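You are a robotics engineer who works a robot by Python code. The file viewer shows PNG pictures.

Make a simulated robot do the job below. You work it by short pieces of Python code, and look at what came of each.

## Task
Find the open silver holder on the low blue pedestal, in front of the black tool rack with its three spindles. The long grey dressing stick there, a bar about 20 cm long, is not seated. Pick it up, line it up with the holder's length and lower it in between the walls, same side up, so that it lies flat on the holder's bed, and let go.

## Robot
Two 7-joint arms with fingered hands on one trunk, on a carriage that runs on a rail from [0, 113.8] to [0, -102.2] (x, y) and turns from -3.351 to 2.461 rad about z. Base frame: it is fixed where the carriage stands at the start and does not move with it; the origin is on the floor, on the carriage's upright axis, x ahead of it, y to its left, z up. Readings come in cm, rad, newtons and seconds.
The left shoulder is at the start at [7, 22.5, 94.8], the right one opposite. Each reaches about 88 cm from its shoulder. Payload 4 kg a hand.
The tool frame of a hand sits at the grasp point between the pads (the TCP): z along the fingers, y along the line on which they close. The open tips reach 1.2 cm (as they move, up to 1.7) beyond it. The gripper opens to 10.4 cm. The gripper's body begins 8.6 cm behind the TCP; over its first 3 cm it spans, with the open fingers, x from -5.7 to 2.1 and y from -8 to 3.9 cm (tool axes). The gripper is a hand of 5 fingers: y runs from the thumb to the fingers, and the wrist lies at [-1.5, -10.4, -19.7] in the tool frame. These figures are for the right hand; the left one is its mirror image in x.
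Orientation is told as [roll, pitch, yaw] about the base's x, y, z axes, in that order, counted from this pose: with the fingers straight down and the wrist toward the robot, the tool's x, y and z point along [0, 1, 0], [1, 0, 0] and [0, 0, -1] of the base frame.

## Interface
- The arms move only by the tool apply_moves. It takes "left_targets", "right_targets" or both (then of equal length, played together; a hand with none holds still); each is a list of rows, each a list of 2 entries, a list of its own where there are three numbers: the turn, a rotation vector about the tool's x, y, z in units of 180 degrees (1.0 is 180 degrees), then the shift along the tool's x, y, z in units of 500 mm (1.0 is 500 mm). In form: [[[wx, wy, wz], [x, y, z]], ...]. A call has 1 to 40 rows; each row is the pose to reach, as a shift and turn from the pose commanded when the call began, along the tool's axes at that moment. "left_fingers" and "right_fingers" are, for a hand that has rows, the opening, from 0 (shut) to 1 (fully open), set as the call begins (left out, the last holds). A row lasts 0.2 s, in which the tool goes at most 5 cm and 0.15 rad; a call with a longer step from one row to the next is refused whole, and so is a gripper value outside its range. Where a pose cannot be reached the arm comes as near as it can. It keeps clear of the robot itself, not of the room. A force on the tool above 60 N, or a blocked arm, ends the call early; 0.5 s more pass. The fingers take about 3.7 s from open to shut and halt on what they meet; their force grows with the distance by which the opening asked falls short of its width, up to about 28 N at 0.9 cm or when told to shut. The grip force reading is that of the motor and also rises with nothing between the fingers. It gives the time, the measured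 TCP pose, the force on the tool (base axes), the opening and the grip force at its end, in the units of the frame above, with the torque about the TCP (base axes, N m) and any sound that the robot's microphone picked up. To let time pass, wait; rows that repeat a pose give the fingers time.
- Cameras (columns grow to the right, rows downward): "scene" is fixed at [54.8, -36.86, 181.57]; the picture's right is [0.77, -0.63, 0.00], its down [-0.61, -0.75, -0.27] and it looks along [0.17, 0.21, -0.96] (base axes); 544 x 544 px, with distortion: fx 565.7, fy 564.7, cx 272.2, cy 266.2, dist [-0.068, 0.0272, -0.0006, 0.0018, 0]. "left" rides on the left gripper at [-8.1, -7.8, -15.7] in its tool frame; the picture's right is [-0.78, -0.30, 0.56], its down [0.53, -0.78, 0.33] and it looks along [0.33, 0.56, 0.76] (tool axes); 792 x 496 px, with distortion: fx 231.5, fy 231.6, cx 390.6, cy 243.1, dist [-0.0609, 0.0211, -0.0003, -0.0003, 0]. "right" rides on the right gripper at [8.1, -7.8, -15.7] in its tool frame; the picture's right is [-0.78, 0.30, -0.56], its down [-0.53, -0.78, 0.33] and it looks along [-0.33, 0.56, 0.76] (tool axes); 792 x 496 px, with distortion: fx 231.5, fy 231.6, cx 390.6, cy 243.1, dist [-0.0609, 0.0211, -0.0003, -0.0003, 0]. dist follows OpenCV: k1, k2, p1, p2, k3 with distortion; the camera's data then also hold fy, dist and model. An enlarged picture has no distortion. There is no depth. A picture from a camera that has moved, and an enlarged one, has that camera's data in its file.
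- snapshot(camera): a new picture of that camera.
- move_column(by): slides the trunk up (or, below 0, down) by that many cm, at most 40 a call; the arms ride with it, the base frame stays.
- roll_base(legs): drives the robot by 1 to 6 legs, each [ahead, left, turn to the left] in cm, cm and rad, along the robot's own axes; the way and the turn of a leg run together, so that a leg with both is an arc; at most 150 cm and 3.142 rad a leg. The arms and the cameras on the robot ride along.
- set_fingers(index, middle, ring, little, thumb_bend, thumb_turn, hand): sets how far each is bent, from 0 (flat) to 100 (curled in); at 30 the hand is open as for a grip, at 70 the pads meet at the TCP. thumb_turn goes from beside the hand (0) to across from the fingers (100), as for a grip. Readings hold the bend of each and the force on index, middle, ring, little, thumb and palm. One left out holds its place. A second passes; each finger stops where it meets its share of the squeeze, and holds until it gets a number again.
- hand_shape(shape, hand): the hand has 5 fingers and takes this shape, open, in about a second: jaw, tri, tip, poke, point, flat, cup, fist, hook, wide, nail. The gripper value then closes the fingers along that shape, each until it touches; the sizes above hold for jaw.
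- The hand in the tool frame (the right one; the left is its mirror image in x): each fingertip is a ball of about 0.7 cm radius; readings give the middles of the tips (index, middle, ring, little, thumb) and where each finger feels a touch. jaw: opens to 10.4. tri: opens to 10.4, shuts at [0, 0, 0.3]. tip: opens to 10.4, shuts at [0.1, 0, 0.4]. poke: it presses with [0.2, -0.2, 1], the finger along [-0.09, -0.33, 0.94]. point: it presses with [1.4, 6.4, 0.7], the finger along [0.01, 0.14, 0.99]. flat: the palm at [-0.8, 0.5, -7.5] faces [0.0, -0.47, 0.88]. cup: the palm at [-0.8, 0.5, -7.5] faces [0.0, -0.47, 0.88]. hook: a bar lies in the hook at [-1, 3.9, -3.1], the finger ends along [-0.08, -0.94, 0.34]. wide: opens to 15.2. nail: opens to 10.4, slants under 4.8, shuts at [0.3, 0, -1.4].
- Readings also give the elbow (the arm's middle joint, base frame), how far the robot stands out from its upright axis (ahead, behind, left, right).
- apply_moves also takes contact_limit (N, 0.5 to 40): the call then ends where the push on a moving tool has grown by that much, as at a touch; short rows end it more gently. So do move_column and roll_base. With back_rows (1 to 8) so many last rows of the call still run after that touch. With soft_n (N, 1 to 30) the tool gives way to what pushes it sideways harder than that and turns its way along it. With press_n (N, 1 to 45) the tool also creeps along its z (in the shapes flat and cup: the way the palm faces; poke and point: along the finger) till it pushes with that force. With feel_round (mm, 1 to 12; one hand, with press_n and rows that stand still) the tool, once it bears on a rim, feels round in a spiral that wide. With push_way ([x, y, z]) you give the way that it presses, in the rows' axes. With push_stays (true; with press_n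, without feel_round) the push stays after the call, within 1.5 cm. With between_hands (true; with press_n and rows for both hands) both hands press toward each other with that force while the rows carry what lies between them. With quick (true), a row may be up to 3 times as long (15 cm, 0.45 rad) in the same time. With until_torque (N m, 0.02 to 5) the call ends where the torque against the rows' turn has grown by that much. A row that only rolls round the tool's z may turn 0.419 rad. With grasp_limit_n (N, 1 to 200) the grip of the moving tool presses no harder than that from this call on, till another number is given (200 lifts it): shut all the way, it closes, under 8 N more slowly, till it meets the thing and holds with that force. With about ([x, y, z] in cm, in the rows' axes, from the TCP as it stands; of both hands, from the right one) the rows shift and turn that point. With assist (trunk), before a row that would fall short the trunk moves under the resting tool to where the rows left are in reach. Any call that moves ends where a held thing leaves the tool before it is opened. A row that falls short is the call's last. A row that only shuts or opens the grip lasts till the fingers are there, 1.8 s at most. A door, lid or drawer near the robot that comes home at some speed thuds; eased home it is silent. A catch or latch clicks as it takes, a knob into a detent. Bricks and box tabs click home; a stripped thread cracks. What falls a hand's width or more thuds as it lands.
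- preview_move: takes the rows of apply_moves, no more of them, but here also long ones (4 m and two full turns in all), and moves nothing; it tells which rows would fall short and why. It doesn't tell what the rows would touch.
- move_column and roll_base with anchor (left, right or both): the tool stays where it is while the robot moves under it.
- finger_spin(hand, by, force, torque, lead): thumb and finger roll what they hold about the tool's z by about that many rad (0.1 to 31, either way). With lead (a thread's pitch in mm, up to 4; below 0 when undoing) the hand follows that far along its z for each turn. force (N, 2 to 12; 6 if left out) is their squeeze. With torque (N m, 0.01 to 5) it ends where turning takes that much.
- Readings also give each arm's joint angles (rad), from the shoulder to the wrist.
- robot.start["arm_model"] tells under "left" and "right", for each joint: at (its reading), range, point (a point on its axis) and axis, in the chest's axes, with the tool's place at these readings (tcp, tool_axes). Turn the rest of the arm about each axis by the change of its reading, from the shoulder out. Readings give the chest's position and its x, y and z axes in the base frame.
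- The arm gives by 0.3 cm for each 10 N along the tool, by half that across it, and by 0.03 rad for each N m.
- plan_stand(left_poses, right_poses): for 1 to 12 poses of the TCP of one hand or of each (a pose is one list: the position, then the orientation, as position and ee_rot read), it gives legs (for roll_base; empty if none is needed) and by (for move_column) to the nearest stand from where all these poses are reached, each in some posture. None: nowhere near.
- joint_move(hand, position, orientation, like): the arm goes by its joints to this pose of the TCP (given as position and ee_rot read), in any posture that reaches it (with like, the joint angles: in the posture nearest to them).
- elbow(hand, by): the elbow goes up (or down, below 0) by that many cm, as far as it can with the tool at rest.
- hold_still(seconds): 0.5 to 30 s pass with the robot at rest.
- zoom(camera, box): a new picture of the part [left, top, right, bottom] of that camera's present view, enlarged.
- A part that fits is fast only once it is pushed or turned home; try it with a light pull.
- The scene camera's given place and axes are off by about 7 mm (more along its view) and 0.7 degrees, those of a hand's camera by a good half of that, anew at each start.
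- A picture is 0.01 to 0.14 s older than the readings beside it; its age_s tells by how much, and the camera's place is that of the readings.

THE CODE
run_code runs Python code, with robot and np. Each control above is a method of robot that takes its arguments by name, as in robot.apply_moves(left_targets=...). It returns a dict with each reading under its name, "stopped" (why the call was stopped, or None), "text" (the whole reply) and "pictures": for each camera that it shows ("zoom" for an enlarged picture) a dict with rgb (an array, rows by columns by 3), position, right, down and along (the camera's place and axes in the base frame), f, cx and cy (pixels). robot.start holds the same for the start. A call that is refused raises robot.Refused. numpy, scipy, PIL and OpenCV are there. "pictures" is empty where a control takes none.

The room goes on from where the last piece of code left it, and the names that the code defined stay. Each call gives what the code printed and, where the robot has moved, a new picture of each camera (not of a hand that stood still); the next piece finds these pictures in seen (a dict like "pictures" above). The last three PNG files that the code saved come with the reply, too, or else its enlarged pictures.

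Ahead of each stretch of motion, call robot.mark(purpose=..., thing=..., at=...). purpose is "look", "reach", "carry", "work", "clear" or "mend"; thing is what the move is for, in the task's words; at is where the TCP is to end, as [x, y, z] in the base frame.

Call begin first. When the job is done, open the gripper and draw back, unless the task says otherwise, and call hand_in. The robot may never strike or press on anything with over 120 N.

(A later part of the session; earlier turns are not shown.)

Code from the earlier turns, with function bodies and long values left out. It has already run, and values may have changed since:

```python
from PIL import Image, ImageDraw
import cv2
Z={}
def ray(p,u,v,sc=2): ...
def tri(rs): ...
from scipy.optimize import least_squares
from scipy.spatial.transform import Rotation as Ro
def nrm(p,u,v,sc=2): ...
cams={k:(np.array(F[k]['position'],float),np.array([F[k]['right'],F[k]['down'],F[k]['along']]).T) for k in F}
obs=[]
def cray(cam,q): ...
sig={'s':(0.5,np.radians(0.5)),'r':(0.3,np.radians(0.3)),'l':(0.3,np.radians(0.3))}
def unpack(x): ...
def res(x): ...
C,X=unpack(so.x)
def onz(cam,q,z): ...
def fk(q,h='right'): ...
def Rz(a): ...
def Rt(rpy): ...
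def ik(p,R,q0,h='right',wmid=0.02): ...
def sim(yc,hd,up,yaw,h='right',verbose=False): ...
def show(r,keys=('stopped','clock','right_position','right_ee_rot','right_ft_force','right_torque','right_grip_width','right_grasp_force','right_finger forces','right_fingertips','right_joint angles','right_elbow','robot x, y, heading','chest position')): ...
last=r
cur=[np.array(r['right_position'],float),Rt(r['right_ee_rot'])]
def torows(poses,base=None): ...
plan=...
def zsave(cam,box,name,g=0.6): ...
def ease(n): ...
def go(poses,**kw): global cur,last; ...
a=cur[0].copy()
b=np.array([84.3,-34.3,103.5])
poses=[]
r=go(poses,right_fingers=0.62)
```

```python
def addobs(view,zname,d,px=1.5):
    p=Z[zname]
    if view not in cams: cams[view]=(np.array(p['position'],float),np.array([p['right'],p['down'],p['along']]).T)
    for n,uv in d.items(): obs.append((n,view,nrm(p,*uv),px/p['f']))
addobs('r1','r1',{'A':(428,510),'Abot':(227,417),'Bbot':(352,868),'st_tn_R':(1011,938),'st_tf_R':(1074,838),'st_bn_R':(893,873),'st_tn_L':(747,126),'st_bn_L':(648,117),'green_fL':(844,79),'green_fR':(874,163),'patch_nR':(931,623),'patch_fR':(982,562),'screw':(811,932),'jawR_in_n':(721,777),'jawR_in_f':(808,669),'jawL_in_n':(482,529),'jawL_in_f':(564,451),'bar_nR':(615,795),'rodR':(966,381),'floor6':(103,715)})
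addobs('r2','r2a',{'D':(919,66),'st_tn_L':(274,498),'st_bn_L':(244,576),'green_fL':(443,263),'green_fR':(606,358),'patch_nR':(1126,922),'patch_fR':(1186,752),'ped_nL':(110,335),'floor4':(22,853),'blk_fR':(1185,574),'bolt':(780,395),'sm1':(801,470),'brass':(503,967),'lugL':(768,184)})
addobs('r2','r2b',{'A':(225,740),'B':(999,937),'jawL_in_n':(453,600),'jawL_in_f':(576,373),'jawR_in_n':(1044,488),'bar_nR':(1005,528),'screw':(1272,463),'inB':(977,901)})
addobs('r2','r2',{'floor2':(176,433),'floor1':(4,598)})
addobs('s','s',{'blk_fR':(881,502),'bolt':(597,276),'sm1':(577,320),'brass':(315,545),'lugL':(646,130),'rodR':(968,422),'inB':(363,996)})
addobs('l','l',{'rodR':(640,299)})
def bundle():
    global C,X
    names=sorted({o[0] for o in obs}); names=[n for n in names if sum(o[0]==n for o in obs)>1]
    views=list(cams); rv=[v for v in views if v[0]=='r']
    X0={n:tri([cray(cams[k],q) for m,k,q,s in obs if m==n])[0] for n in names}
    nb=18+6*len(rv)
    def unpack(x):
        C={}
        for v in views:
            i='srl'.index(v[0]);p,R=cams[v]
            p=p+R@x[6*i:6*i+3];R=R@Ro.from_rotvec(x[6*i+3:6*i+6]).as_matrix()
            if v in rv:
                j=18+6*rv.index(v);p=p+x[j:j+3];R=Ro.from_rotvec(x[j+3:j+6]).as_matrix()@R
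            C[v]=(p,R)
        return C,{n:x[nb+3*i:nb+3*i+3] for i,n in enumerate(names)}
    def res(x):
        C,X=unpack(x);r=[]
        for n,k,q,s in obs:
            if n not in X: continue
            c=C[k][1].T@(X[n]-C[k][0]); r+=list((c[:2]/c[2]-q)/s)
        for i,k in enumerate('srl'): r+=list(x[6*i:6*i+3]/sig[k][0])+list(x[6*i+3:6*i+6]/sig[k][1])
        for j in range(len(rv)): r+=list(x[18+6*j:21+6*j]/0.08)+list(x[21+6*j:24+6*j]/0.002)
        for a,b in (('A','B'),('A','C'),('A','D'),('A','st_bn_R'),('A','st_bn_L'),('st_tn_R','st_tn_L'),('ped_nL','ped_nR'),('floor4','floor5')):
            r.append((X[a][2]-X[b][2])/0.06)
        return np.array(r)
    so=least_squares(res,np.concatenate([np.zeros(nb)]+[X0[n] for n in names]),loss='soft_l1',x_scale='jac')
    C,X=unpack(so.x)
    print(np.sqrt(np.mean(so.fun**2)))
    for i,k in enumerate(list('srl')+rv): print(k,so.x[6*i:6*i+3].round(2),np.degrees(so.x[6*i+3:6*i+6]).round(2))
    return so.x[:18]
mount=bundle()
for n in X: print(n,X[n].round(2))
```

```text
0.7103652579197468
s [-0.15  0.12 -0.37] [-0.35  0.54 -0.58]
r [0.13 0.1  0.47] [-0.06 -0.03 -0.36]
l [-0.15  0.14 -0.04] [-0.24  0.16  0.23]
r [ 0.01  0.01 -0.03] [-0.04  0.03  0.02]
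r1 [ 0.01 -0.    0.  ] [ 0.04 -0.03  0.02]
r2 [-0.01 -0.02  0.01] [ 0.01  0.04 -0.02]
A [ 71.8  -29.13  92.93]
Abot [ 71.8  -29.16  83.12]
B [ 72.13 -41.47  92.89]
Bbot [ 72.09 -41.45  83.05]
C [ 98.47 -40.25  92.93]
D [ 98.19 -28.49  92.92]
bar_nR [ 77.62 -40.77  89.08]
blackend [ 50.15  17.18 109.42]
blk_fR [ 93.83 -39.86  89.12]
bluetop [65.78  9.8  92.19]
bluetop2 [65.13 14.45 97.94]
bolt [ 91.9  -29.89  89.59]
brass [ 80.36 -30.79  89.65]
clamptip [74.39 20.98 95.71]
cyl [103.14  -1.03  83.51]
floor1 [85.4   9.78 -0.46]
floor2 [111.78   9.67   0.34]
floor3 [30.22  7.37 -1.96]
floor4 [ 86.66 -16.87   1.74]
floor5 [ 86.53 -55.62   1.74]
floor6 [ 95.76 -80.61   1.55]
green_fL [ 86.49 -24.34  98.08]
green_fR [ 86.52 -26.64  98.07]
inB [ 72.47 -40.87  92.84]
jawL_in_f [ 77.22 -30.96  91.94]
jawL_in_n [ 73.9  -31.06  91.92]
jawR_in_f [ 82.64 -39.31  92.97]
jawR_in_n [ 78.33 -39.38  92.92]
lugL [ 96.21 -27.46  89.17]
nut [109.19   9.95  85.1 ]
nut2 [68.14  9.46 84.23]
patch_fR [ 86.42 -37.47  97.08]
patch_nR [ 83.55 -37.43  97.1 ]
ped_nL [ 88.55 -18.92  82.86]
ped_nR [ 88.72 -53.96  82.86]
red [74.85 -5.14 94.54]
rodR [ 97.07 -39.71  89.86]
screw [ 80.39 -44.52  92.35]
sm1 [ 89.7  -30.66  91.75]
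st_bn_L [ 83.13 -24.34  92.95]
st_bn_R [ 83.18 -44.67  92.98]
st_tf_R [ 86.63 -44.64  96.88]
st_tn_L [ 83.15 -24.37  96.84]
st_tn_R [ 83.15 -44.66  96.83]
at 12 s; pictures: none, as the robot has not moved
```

```python
G=np.array([84.95,-34.25,95.3])
robot.mark(purpose="reach",thing="long grey dressing stick",at=list(G))
a=cur[0].copy()
r=go([(a+(G-a)*s,Rt([0,0,0])) for s in ease(7)])
if r['stopped'] is None:
    r=go([(G,Rt([0,0,0]))]*2,right_fingers=0.0)
zsave('right',[190,130,520,440],'r3')
```

```text
stopped None
clock 13.6
right_position [84.82, -34.11, 95.47]
right_ee_rot [0.0, 0.004, 0.005]
right_ft_force [0.1, -0.7, -0.5]
right_torque [-0.01, 0.0, -0.02]
right_grip_width 6.46
right_grasp_force 0.1
right_finger forces [0.0, 0.0, 0.0, 0.0, 0.0, 0.1]
right_fingertips [[0.92, 3.92, 0.47], [-0.85, 3.95, 0.39], [-2.5, -0.73, -5.49], [-3.71, -0.79, -6.31], [-0.04, -3.93, 0.25]]
right_joint angles [1.499, 1.709, -1.649, 1.319, -1.873, 0.869, -2.538]
right_elbow [45.17, -47.84, 119.49]
robot x, y, heading [-0.12, -14.19, 0.852]
chest position [-0.01, -13.76, 119.63]
stopped None
clock 15.9
right_position [84.83, -34.08, 95.46]
right_ee_rot [0.0, 0.004, 0.005]
right_ft_force [1.8, -1.2, -0.9]
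right_torque [-0.01, -0.05, 0.0]
right_grip_width 2.74
right_grasp_force 28.1
right_finger forces [14.6, 13.3, 0.0, 0.0, 26.0, 0.1]
right_fingertips [[0.94, 2.19, 0.41], [-0.88, 2.21, 0.23], [-2.48, -0.69, -6.21], [-3.54, -0.85, -6.67], [-0.03, -2.3, 0.29]]
right_joint angles [1.499, 1.709, -1.649, 1.323, -1.876, 0.867, -2.534]
right_elbow [45.33, -47.78, 119.42]
robot x, y, heading [-0.12, -14.19, 0.852]
chest position [0.03, -13.76, 119.63]
at 16 s; pictures: scene, right, r3.png
```

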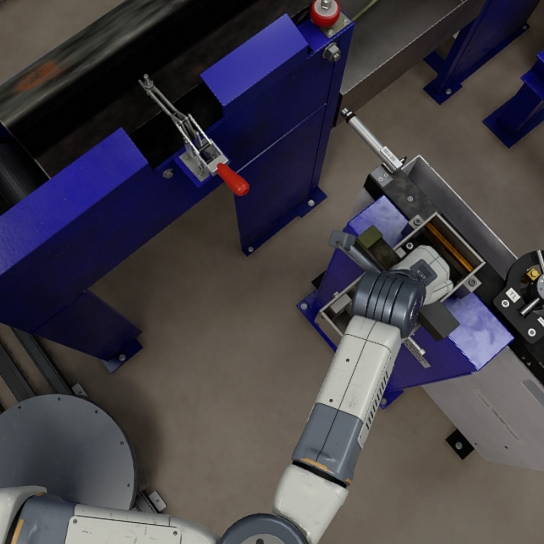

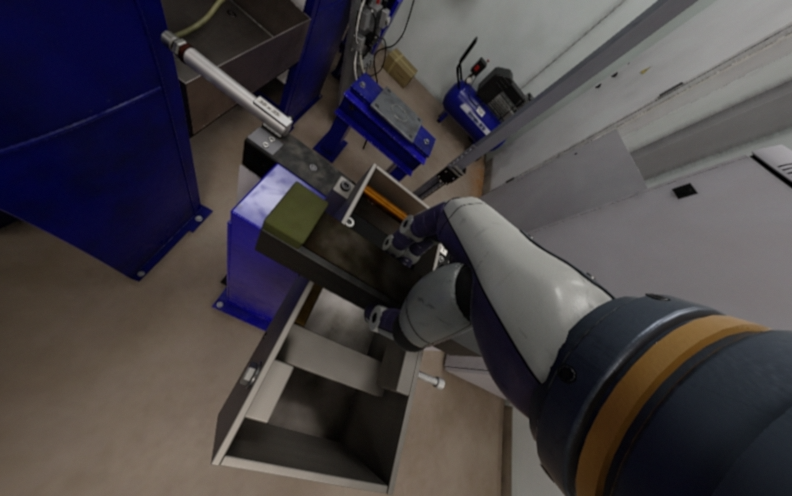

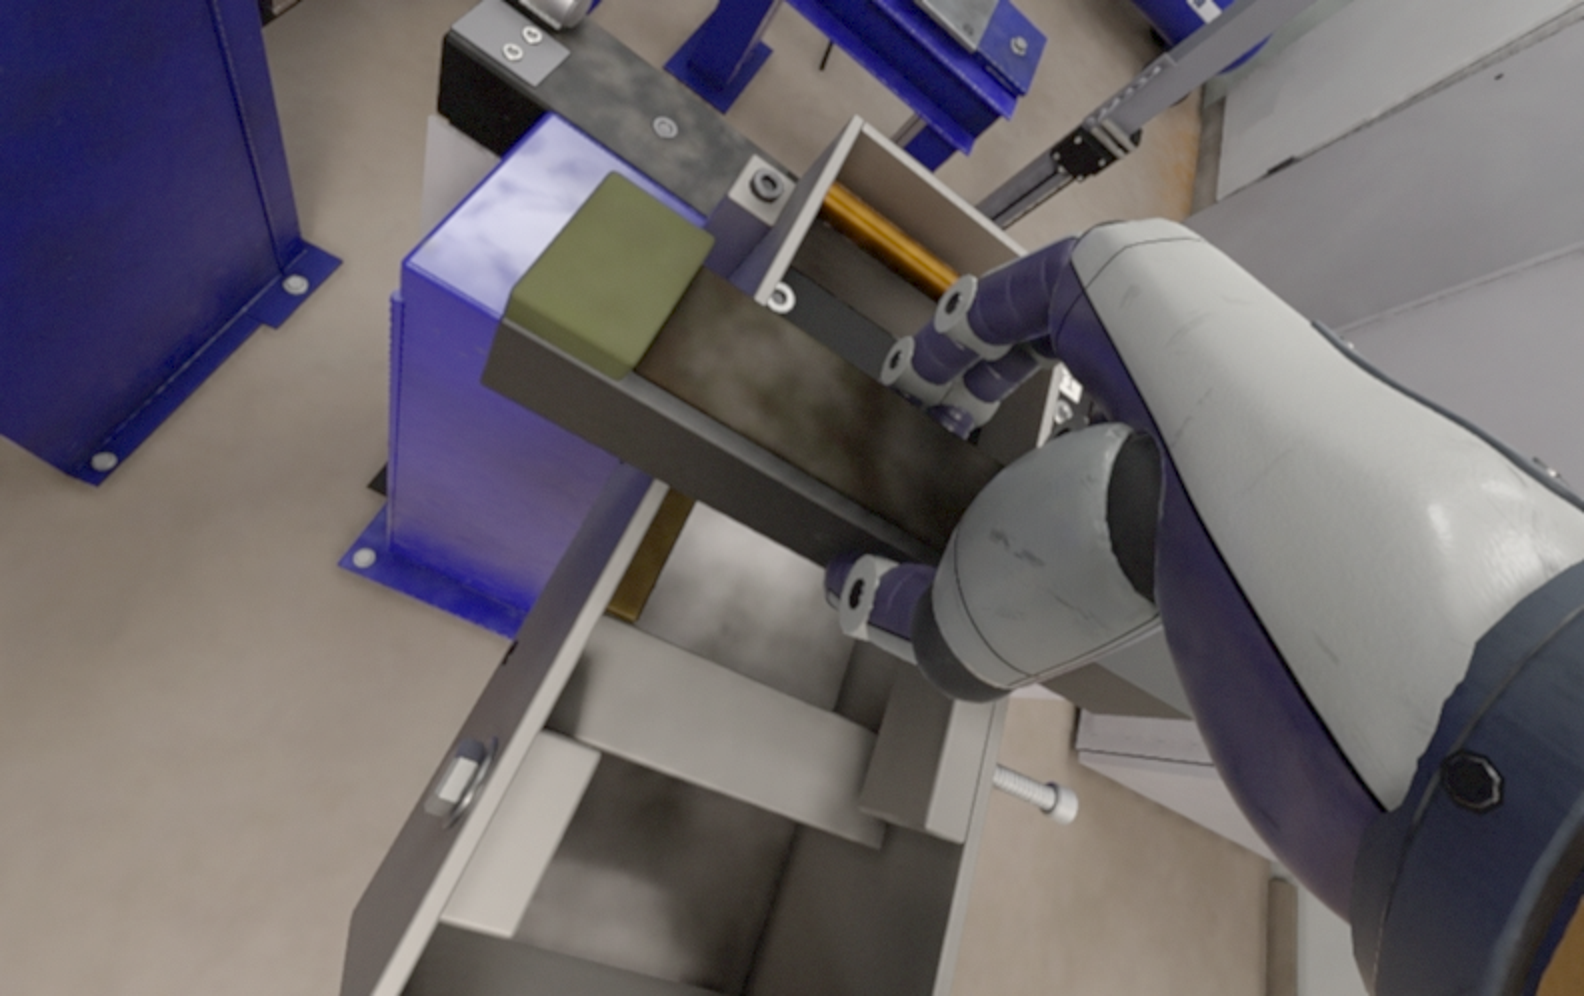

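```python
def green(p):
    im=p['rgb'].astype(float)[150:290,230:370]
    m=(im[...,1]>im[...,0]*0.98)&(im[...,1]>im[...,2]*1.4)&(im[...,1]>35)
    m=cv2.morphologyEx(m.astype(np.uint8),cv2.MORPH_OPEN,np.ones((5,5)))>0
    v,u=np.nonzero(m);return np.array([u.mean()+230,v.mean()+150]),m.sum()
g0=green(seen['right']);print(g0)
robot.mark(purpose="carry",thing="long grey dressing stick",at=[85.15,-34.85,91.5])
U=G+[0,0,3.5]
r=go([(G+(U-G)*s,Rt([0,0,0])) for s in ease(5)])
g1=green(robot.snapshot(camera='right')['pictures']['right']);print(g1)
YAW=-np.pi/2+0.035
if r['stopped'] is None and np.linalg.norm(g1[0]-g0[0])<4:
    V=np.array([85.2,-34.85,98.0])
    r=go([(U+(V-U)*s,Rt([0,0,YAW*s])) for s in ease(17)])
    print(green(robot.snapshot(camera='right')['pictures']['right']))
zsave('right',[190,130,520,440],'r4')
zsave('scene',[310,200,490,380],'s4')
```

```text
(array([296.60516796, 214.03255814]), np.int64(1935))
stopped None
clock 18.3
right_position [84.95, -34.21, 99.01]
right_ee_rot [0.0, 0.006, 0.005]
right_ft_force [-0.2, 0.4, -8.3]
right_torque [0.0, 0.0, 0.04]
right_grip_width 2.61
right_grasp_force 28.1
right_finger forces [13.9, 12.0, 0.1, 0.0, 25.9, 0.0]
right_fingertips [[0.81, 2.05, 0.43], [-0.87, 2.21, 0.43], [-2.44, -0.48, -6.51], [-3.67, -0.67, -7.13], [-0.03, -2.3, 0.29]]
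right_joint angles [1.634, 1.723, -1.646, 1.337, -1.899, 0.99, -2.581]
right_elbow [44.93, -48.1, 119.55]
robot x, y, heading [-0.12, -14.19, 0.852]
chest position [0.03, -13.86, 119.61]
(array([296.39562624, 213.88121272]), np.int64(2012))
stopped None
clock 21.9
right_position [85.1, -34.94, 98.19]
right_ee_rot [-0.004, 0.001, -1.539]
right_ft_force [-0.2, 0.4, -8.0]
right_torque [-0.01, 0.0, 0.02]
right_grip_width 2.59
right_grasp_force 28.0
right_finger forces [13.8, 12.0, 0.1, 0.1, 25.8, 0.1]
right_fingertips [[0.81, 2.05, 0.43], [-0.87, 2.21, 0.43], [-2.44, -0.48, -6.51], [-3.67, -0.67, -7.13], [-0.03, -2.3, 0.29]]
right_joint angles [1.524, 1.278, -1.571, 0.855, -2.154, 1.77, -1.227]
right_elbow [53.46, -35.91, 119.44]
robot x, y, heading [-0.12, -14.19, 0.852]
chest position [0.12, -13.94, 119.96]
(array([295.52247488, 214.45584347]), np.int64(1891))
at 22 s; pictures: scene, right, r4.png, s4.png
```

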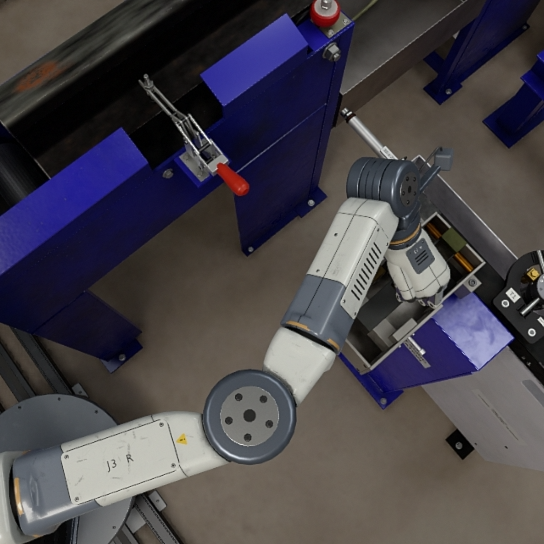

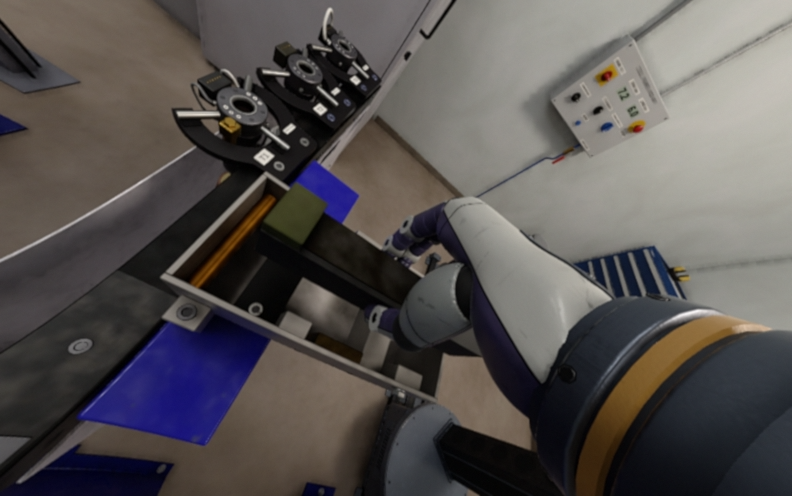

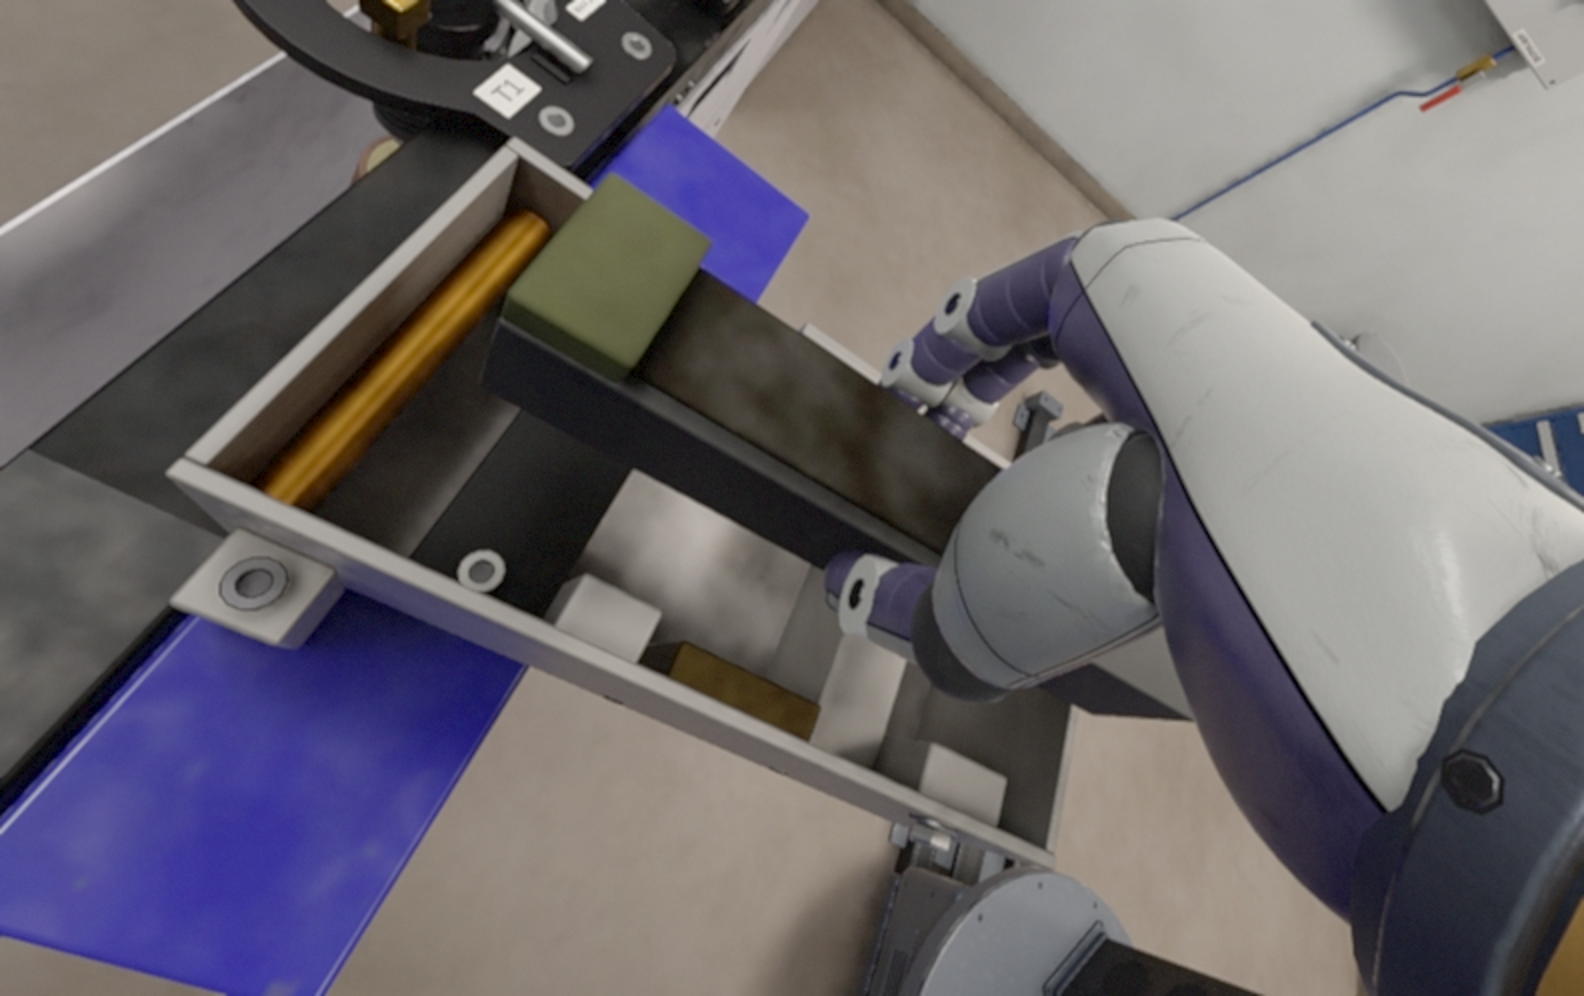

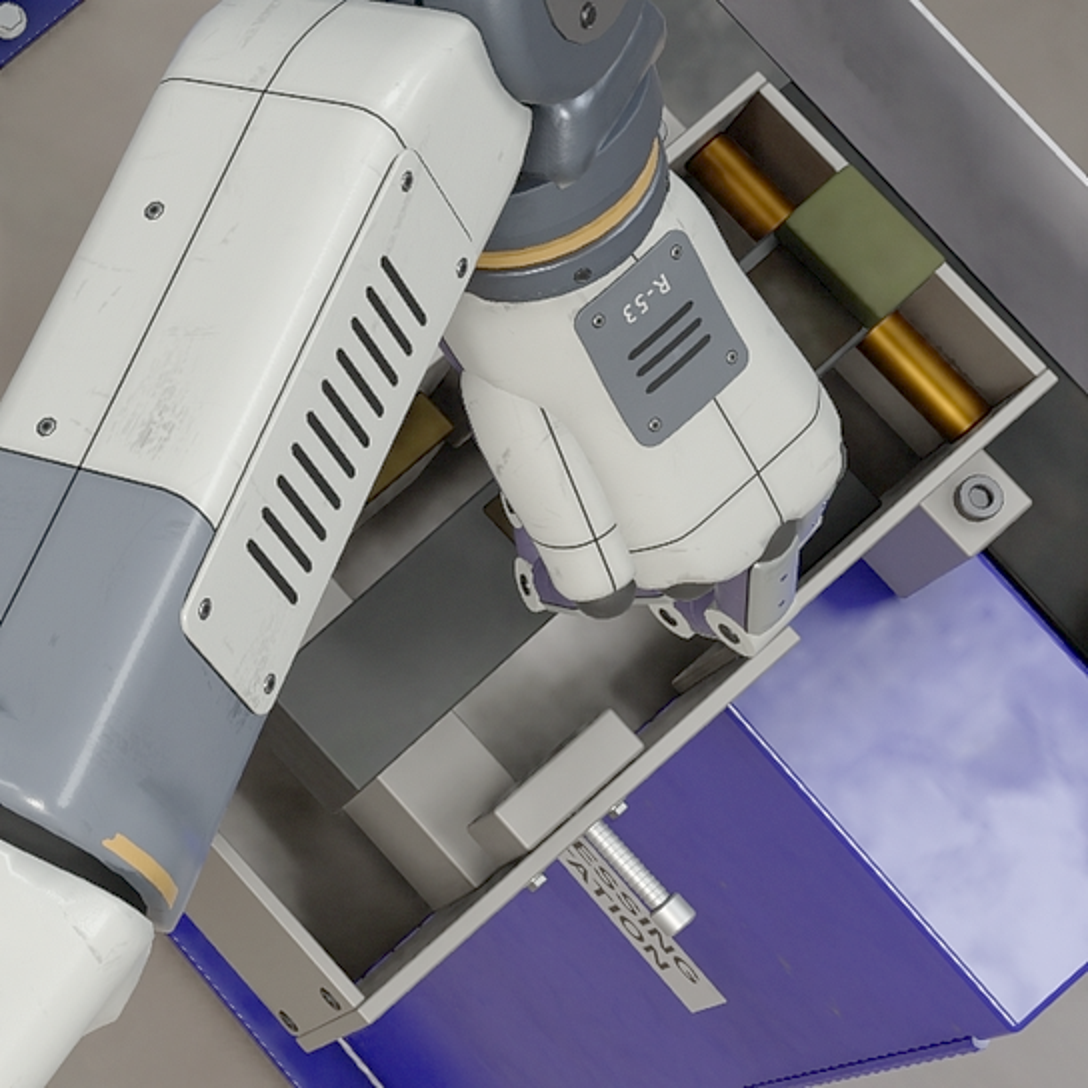

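```python
addobs('r3','r3',{'D':(857,116),'ped_nL':(404,263),'floor4':(364,558),'floor2':(295,285),'floor1':(104,461),'bolt':(781,298),'lugL':(767,184),'brass':(635,620),'jawL_in_n':(512,936),'jawL_in_f':(601,754),'jawR_in_n':(925,829),'bar_nR':(881,847),'screw':(1063,803)},px=2)
addobs('r4','r4',{'D':(168,473),'C':(514,138),'ped_nR':(809,215),'bolt':(481,571),'lugL':(253,583),'sm1':(585,575),'brass':(820,709),'jawL_in_n':(1007,778),'jawL_in_f':(931,742),'g4_fL':(614,174),'g4_fR':(712,243),'g4_nL':(507,291)},px=2)
addobs('s','s4',{'g4_fL':(945,261),'g4_fR':(884,317),'g4_nL':(848,165)})
mount=bundle()
for n in ['A','B','C','D','inB','bar_nR','blk_fR','rodR','sm1','g4_fL','g4_fR','g4_nL','st_tn_R','st_tf_R','st_tn_L','st_bn_L','green_fL']: print(n,X[n].round(2))
zr=X['A'][2]
for n,uv,z in [('step_near',(800,640),zr),('step_far',(790,614),zr),('stick near end R top',(360,789),X['st_tn_R'][2]+2.7),('stick edge R',(556,616),X['st_tn_R'][2]+2.7),('stick edge R2',(860,343),X['st_tn_R'][2]+2.7),('stick edge L',(300,648),X['st_tn_R'][2]+2.7),('stick edge L2',(770,236),X['st_tn_R'][2]+2.7)]:
    print(n,onz(C['s'],nrm(Z['s4'],*uv),z).round(2))
for n,uv,z in [('sm near',(661,613),X['sm1'][2]),('rod in L',(310,505),X['rodR'][2]),('rod in R',(548,238),X['rodR'][2]),('blk near',(634,470),X['blk_fR'][2])]:
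    print(n,onz(C['r4'],nrm(Z['r4'],*uv),z).round(2))
```

```text
0.666282480492078
s [-0.15  0.16 -0.43] [-0.37  0.62 -0.46]
r [0.16 0.11 0.49] [-0.12  0.01 -0.29]
l [-0.12  0.11 -0.04] [-0.17  0.21  0.31]
r [-0.    0.   -0.03] [-0.06  0.04  0.  ]
r1 [ 0.01 -0.01  0.  ] [ 0.03 -0.02  0.01]
r2 [ 0.01 -0.09 -0.01] [-0.02  0.02 -0.05]
r3 [0.   0.09 0.  ] [0.07 0.01 0.06]
r4 [-0.01  0.    0.02] [-0.01  0.01 -0.  ]
A [ 71.83 -29.26  92.86]
B [ 72.13 -41.61  92.83]
C [ 98.52 -40.44  92.86]
D [ 98.26 -28.68  92.86]
inB [ 72.47 -41.01  92.78]
bar_nR [ 77.64 -40.92  89.02]
blk_fR [ 93.87 -40.05  89.07]
rodR [ 97.12 -39.91  89.79]
sm1 [ 89.77 -30.83  91.65]
g4_fL [ 94.66 -36.12 100.54]
g4_fR [ 92.4  -36.2  100.55]
g4_nL [ 94.62 -32.74 100.48]
st_tn_R [ 83.16 -44.82  96.78]
st_tf_R [ 86.65 -44.81  96.83]
st_tn_L [ 83.2  -24.5   96.78]
st_bn_L [ 83.18 -24.48  92.89]
green_fL [ 86.55 -24.48  98.03]
step_near [ 87.93 -41.3   92.86]
step_far [ 88.21 -40.62  92.86]
stick near end R top [ 74.41 -36.89  99.48]
stick edge R [ 81.11 -36.71  99.48]
stick edge R2 [ 91.98 -36.33  99.48]
stick edge L [ 75.58 -33.31  99.48]
stick edge L2 [ 92.15 -32.8   99.48]
sm near [ 87.39 -30.87  91.65]
rod in L [ 96.36 -29.64  89.79]
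rod in R [ 96.51 -39.9   89.79]
blk near [ 89.91 -34.84  89.07]
at 22 s; pictures: none, as the robot has not moved
```

```python
robot.mark(purpose="carry",thing="long grey dressing stick",at=[85.2,-34.95,91.5])
Y2=YAW-0.011
a=cur[0].copy();W=np.array([85.25,-34.95,0])
zs=[97.6,96.8,95.8,94.8,93.8,93.0,92.4,92.05,91.8,91.6,91.45,91.3,91.15,91.0,90.85]
poses=[]
for i,z in enumerate(zs):
    s=min(1,(i+1)/4);p=a+(W-a)*s;p[2]=z
    poses.append((p,Rt([0,0,YAW+(Y2-YAW)*s])))
r=go(poses,contact_limit=7)
zsave('right',[190,130,520,440],'r5')
zsave('scene',[310,200,490,380],'s5')
```

```text
stopped stopped in row 15 (right hand): the force on the tool changed by as much as was asked; the commanded pose now lies on the row's line, as far along as the tool got
clock 26.2
right_position [85.21, -34.95, 91.62]
right_ee_rot [-0.005, 0.001, -1.547]
right_ft_force [-0.1, 0.2, -5.5]
right_torque [0.01, -0.01, 0.0]
right_grip_width 2.6
right_grasp_force 27.7
right_finger forces [13.9, 12.0, 0.1, 0.0, 26.1, 0.0]
right_fingertips [[0.81, 2.05, 0.43], [-0.87, 2.21, 0.43], [-2.44, -0.48, -6.51], [-3.67, -0.67, -7.13], [-0.03, -2.3, 0.29]]
right_joint angles [1.37, 1.236, -1.581, 0.787, -2.072, 1.635, -1.168]
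right_elbow [53.72, -34.73, 117.54]
robot x, y, heading [-0.12, -14.19, 0.852]
chest position [0.07, -13.91, 119.96]
at 26 s; pictures: scene, right, r5.png, s5.png
```

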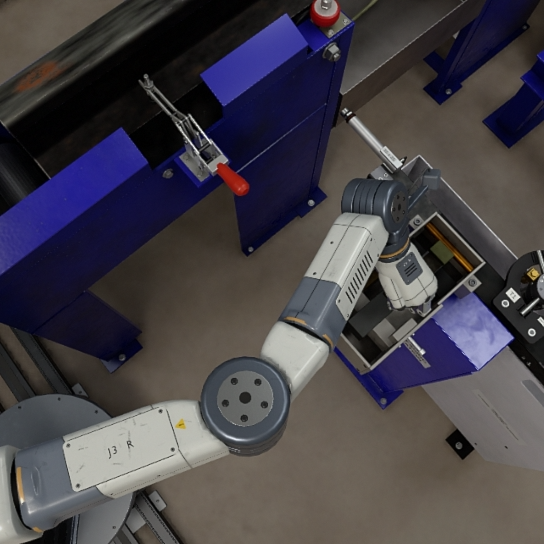

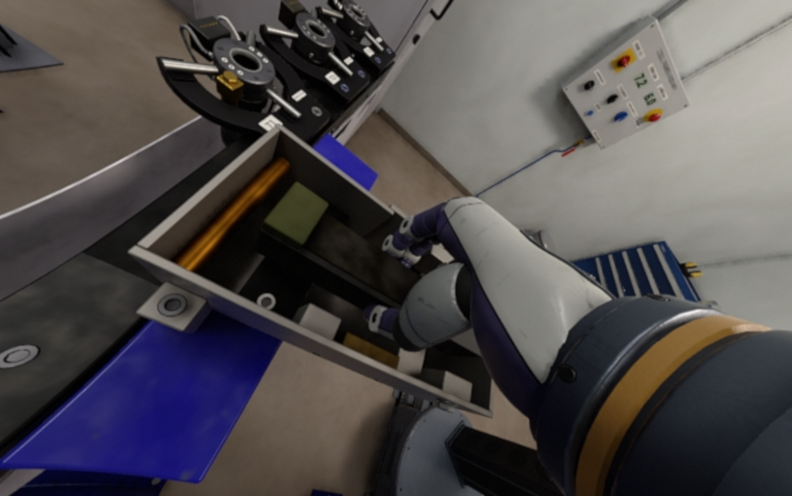

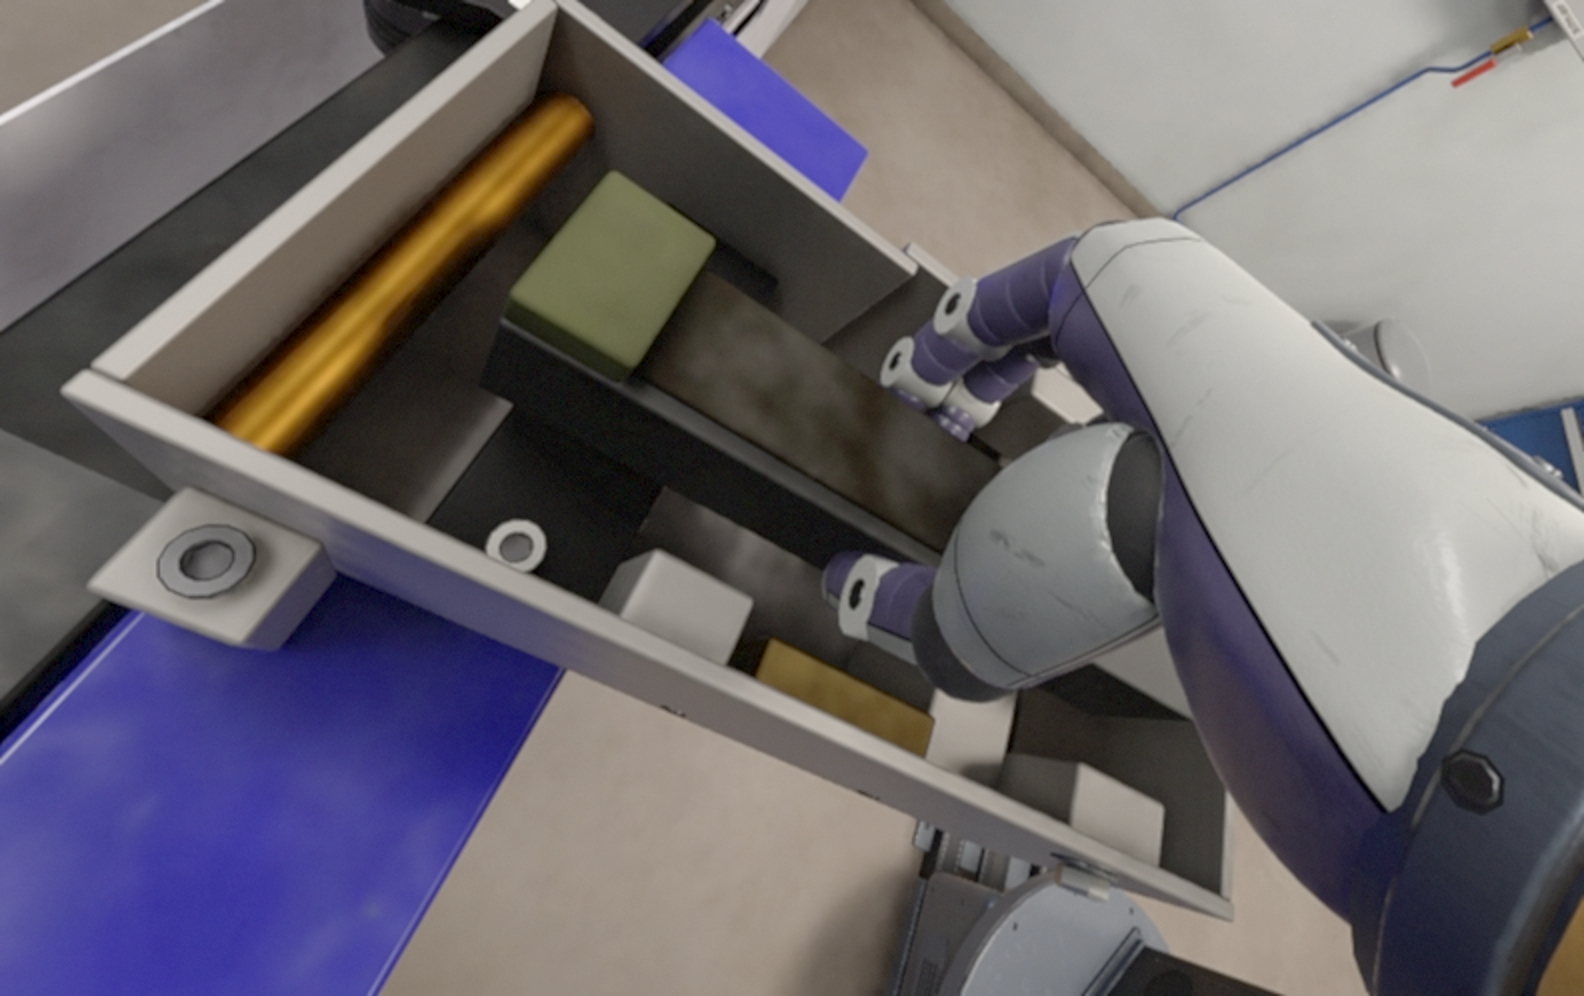

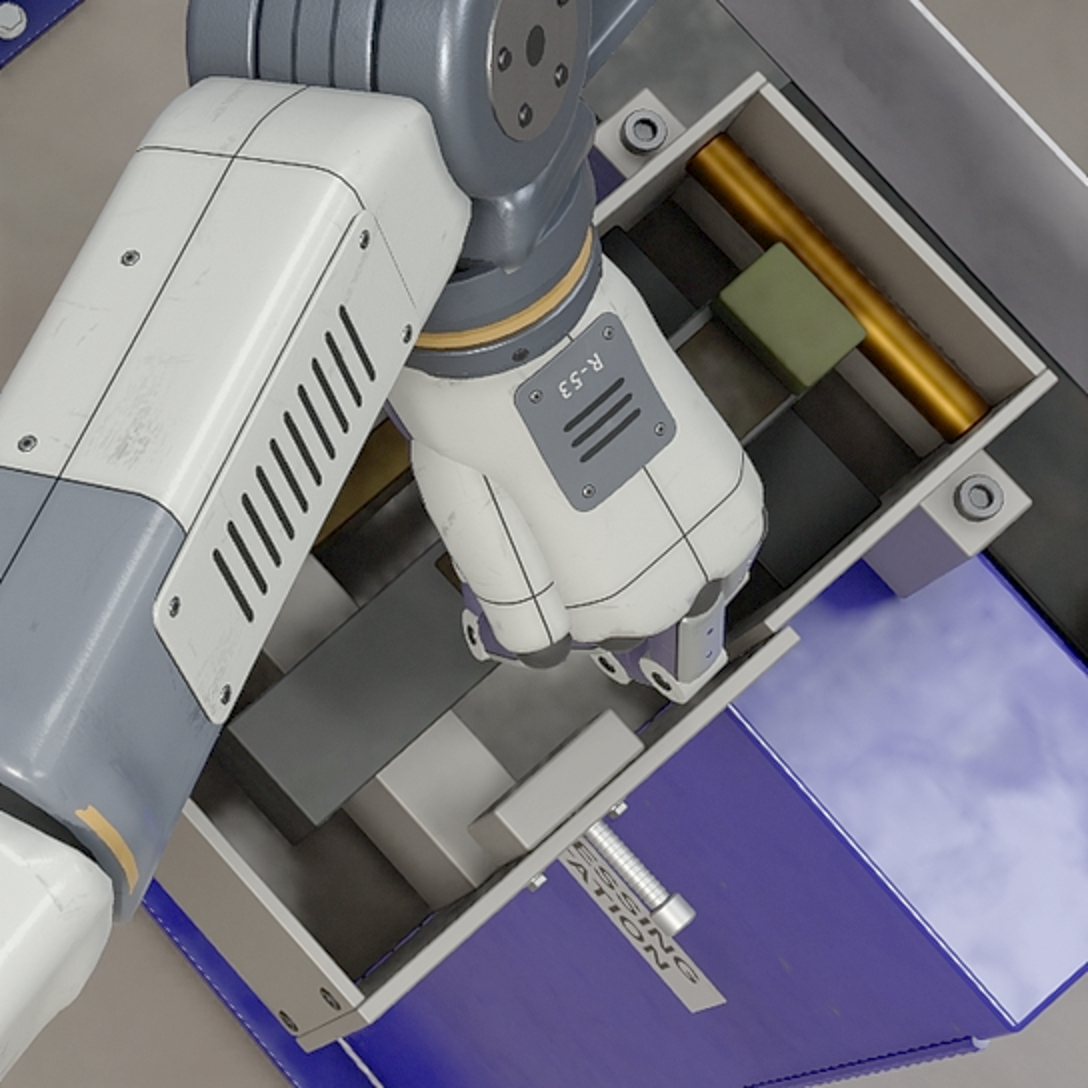

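```python
E=np.array([76.0,-27.0,111.0])
robot.mark(purpose="clear",thing="long grey dressing stick",at=list(E))
a=cur[0].copy();Ra=cur[1].copy()
r=go([(a,Ra)]*2,right_fingers=0.45)
if r['stopped'] is None or r['right_grip_width']>4.0:
    a=cur[0].copy()
    r=go([(a+[0,0,7*s],Ra) for s in ease(6)])
    if r['stopped'] is None:
        a=cur[0].copy();m=a+[0,0,7]
        poses=[((1-s)**2*a+2*s*(1-s)*m+s*s*E,Rz(0.5*s)@Ra) for s in ease(10)]
        pv=robot.preview_move(right_targets=torows(poses))['text'];print(pv)
        if 'every row is in reach' in pv: r=go(poses,right_fingers=1.0)
zsave('right',[130,60,460,370],'r6')
zsave('scene',[310,200,490,380],'s6')
```

```text
stopped None
clock 28.4
right_position [85.31, -34.91, 91.58]
right_ee_rot [-0.001, 0.0, -1.546]
right_ft_force [0.7, -0.1, 0.5]
right_torque [0.0, 0.0, 0.0]
right_grip_width 4.66
right_grasp_force 0.1
right_finger forces [0.0, 0.0, 0.1, 0.1, 0.1, 0.0]
right_fingertips [[0.87, 3.12, 0.52], [-0.84, 2.97, 0.47], [-2.56, -0.67, -5.6], [-3.7, -0.73, -6.17], [0.04, -3.09, 0.3]]
right_joint angles [1.367, 1.23, -1.581, 0.778, -2.072, 1.63, -1.169]
right_elbow [53.66, -34.31, 117.37]
robot x, y, heading [-0.12, -14.19, 0.852]
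chest position [0.02, -13.86, 119.94]
stopped None
clock 29.8
right_position [85.14, -34.89, 98.67]
right_ee_rot [-0.001, 0.0, -1.546]
right_ft_force [-0.5, 0.4, -0.3]
right_torque [-0.01, -0.02, 0.02]
right_grip_width 4.66
right_grasp_force 0.2
right_finger forces [0.0, 0.0, 0.1, 0.0, 0.0, 0.0]
right_fingertips [[0.87, 3.12, 0.52], [-0.84, 2.97, 0.47], [-2.56, -0.67, -5.6], [-3.7, -0.73, -6.17], [0.04, -3.09, 0.3]]
right_joint angles [1.52, 1.271, -1.55, 0.836, -2.168, 1.777, -1.237]
right_elbow [53.44, -35.38, 119.31]
robot x, y, heading [-0.12, -14.19, 0.852]
chest position [0.01, -13.86, 119.94]
every row is in reach
right fingertips at the last pose, as now bent (base frame): [[78.2, -29.2, 110.6], [76.6, -30.0, 110.6], [73.4, -27.6, 116.5], [72.3, -28.1, 117.1], [74.3, -24.3, 110.6]]
stopped None
clock 32.6
right_position [76.0, -26.93, 110.93]
right_ee_rot [0.002, -0.002, -1.045]
right_ft_force [0.4, -0.6, 0.0]
right_torque [0.01, 0.02, 0.0]
right_grip_width 10.11
right_grasp_force 0.0
right_finger forces [0.1, 0.0, 0.0, 0.0, 0.1, 0.0]
right_fingertips [[0.95, 5.82, 0.34], [-0.72, 5.87, 0.43], [-2.56, -0.67, -5.6], [-3.7, -0.73, -6.17], [-0.02, -6.01, 0.17]]
right_joint angles [2.478, 1.47, -2.239, 1.585, -2.142, 2.007, -1.377]
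right_elbow [49.5, -42.77, 123.31]
robot x, y, heading [-0.12, -14.19, 0.852]
chest position [0.02, -13.87, 119.95]
at 33 s; pictures: scene, right, r6.png, s6.png
```

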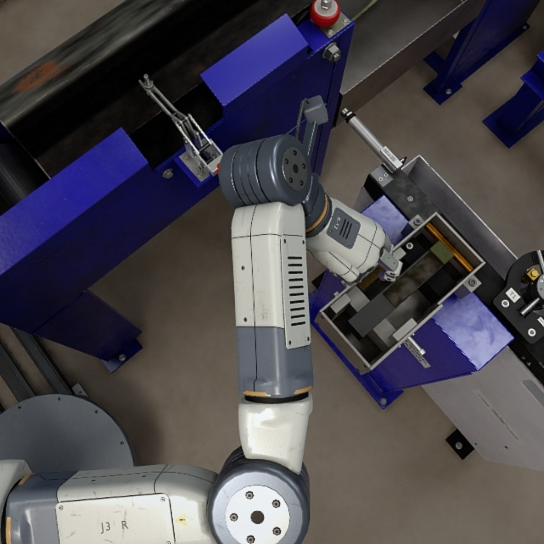

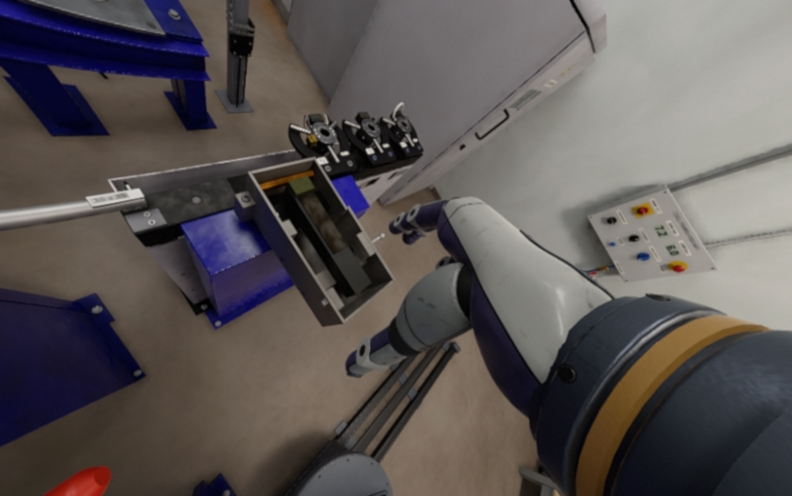

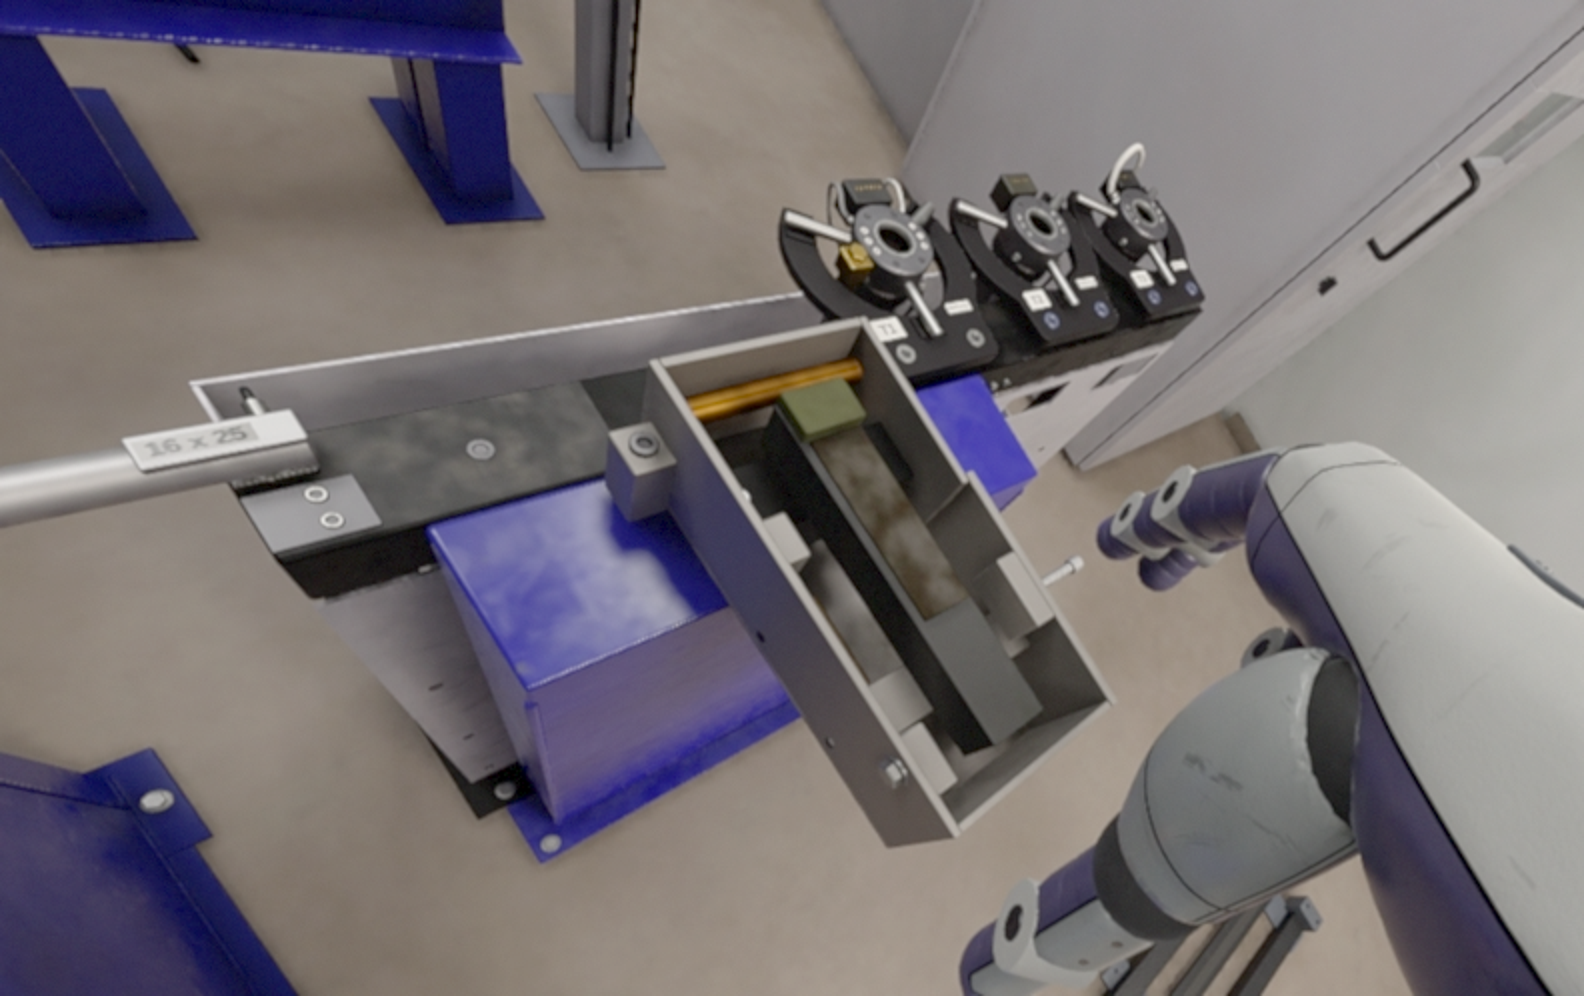

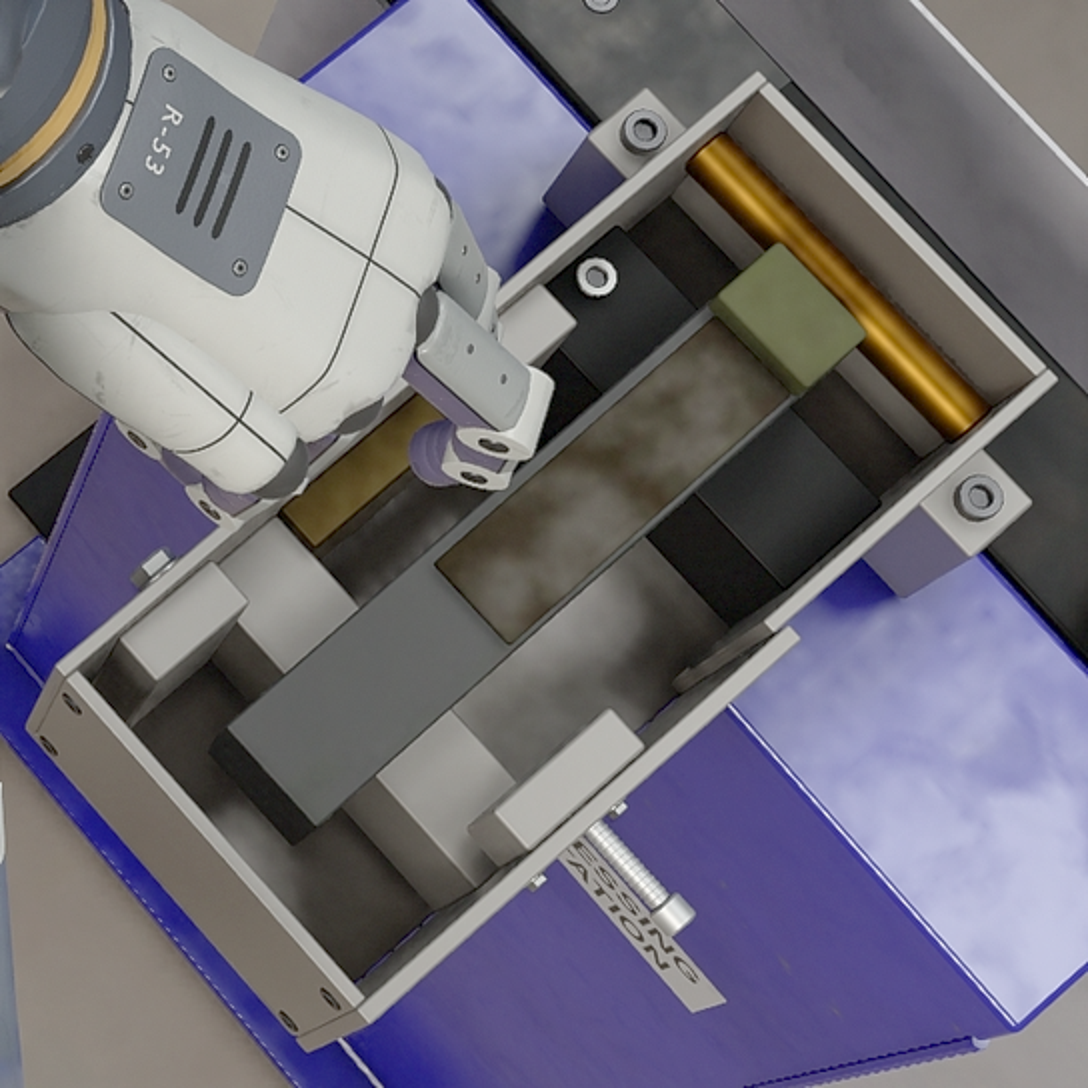

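```python
addobs('r6','r6',{'A':(955,837),'B':(1115,701),'C':(867,317),'D':(650,361),'lugL':(645,442),'floor4':(550,844),'e_nL':(993,743),'e_nR':(1042,708),'e_fL':(777,408),'e_gR':(843,378)},px=2)
addobs('s','s6',{'e_nL':(226,727),'e_nR':(317,825),'e_gR':(866,335)})
mount=bundle()
for n in ['A','D','bar_nR','blk_fR','e_nL','e_nR','e_gR','green_fL','st_tf_R']: print(n,X[n].round(2))
print('drop near end',X['st_tf_R'][2]-X['e_nR'][2],'drop far end',X['green_fL'][2]-X['e_gR'][2],'bed depth',X['A'][2]-X['bar_nR'][2],X['D'][2]-X['blk_fR'][2])
e=onz(C['s'],nrm(Z['s6'],795,398),X['e_nR'][2])-X['e_nR'];w=X['D']-X['A']
print(np.degrees(np.arctan2(e[1],e[0])),np.degrees(np.arctan2(w[1],w[0])))
```

```text
0.6464125720754793
s [-0.13  0.17 -0.42] [-0.36  0.61 -0.45]
r [0.16 0.12 0.49] [-0.11  0.   -0.28]
l [-0.12  0.1  -0.03] [-0.17  0.21  0.32]
r [ 0.    0.   -0.03] [-0.05  0.05 -0.  ]
r1 [ 0.01 -0.01  0.  ] [ 0.03 -0.02  0.  ]
r2 [ 0.01 -0.09 -0.01] [-0.02  0.02 -0.05]
r3 [0.  0.1 0. ] [0.07 0.01 0.06]
r4 [-0.01 -0.    0.02] [-0.02  0.01 -0.  ]
r6 [-0.01  0.    0.01] [-0.01  0.01  0.02]
A [ 71.83 -29.26  92.86]
D [ 98.26 -28.69  92.86]
bar_nR [ 77.64 -40.92  89.02]
blk_fR [ 93.87 -40.05  89.07]
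e_nL [ 74.35 -33.4   92.77]
e_nR [ 74.44 -36.89  93.  ]
e_gR [ 94.62 -36.24  94.26]
green_fL [ 86.56 -24.49  98.02]
st_tf_R [ 86.64 -44.82  96.83]
drop near end 3.8363709415395846 drop far end 3.769183530412974 bed depth 3.8489473196252675 3.7910181054707266
1.8341652593480768 1.245122369476093
at 33 s; pictures: none, as the robot has not moved
```

Request:
hand_in()

```text
Handed in.
```

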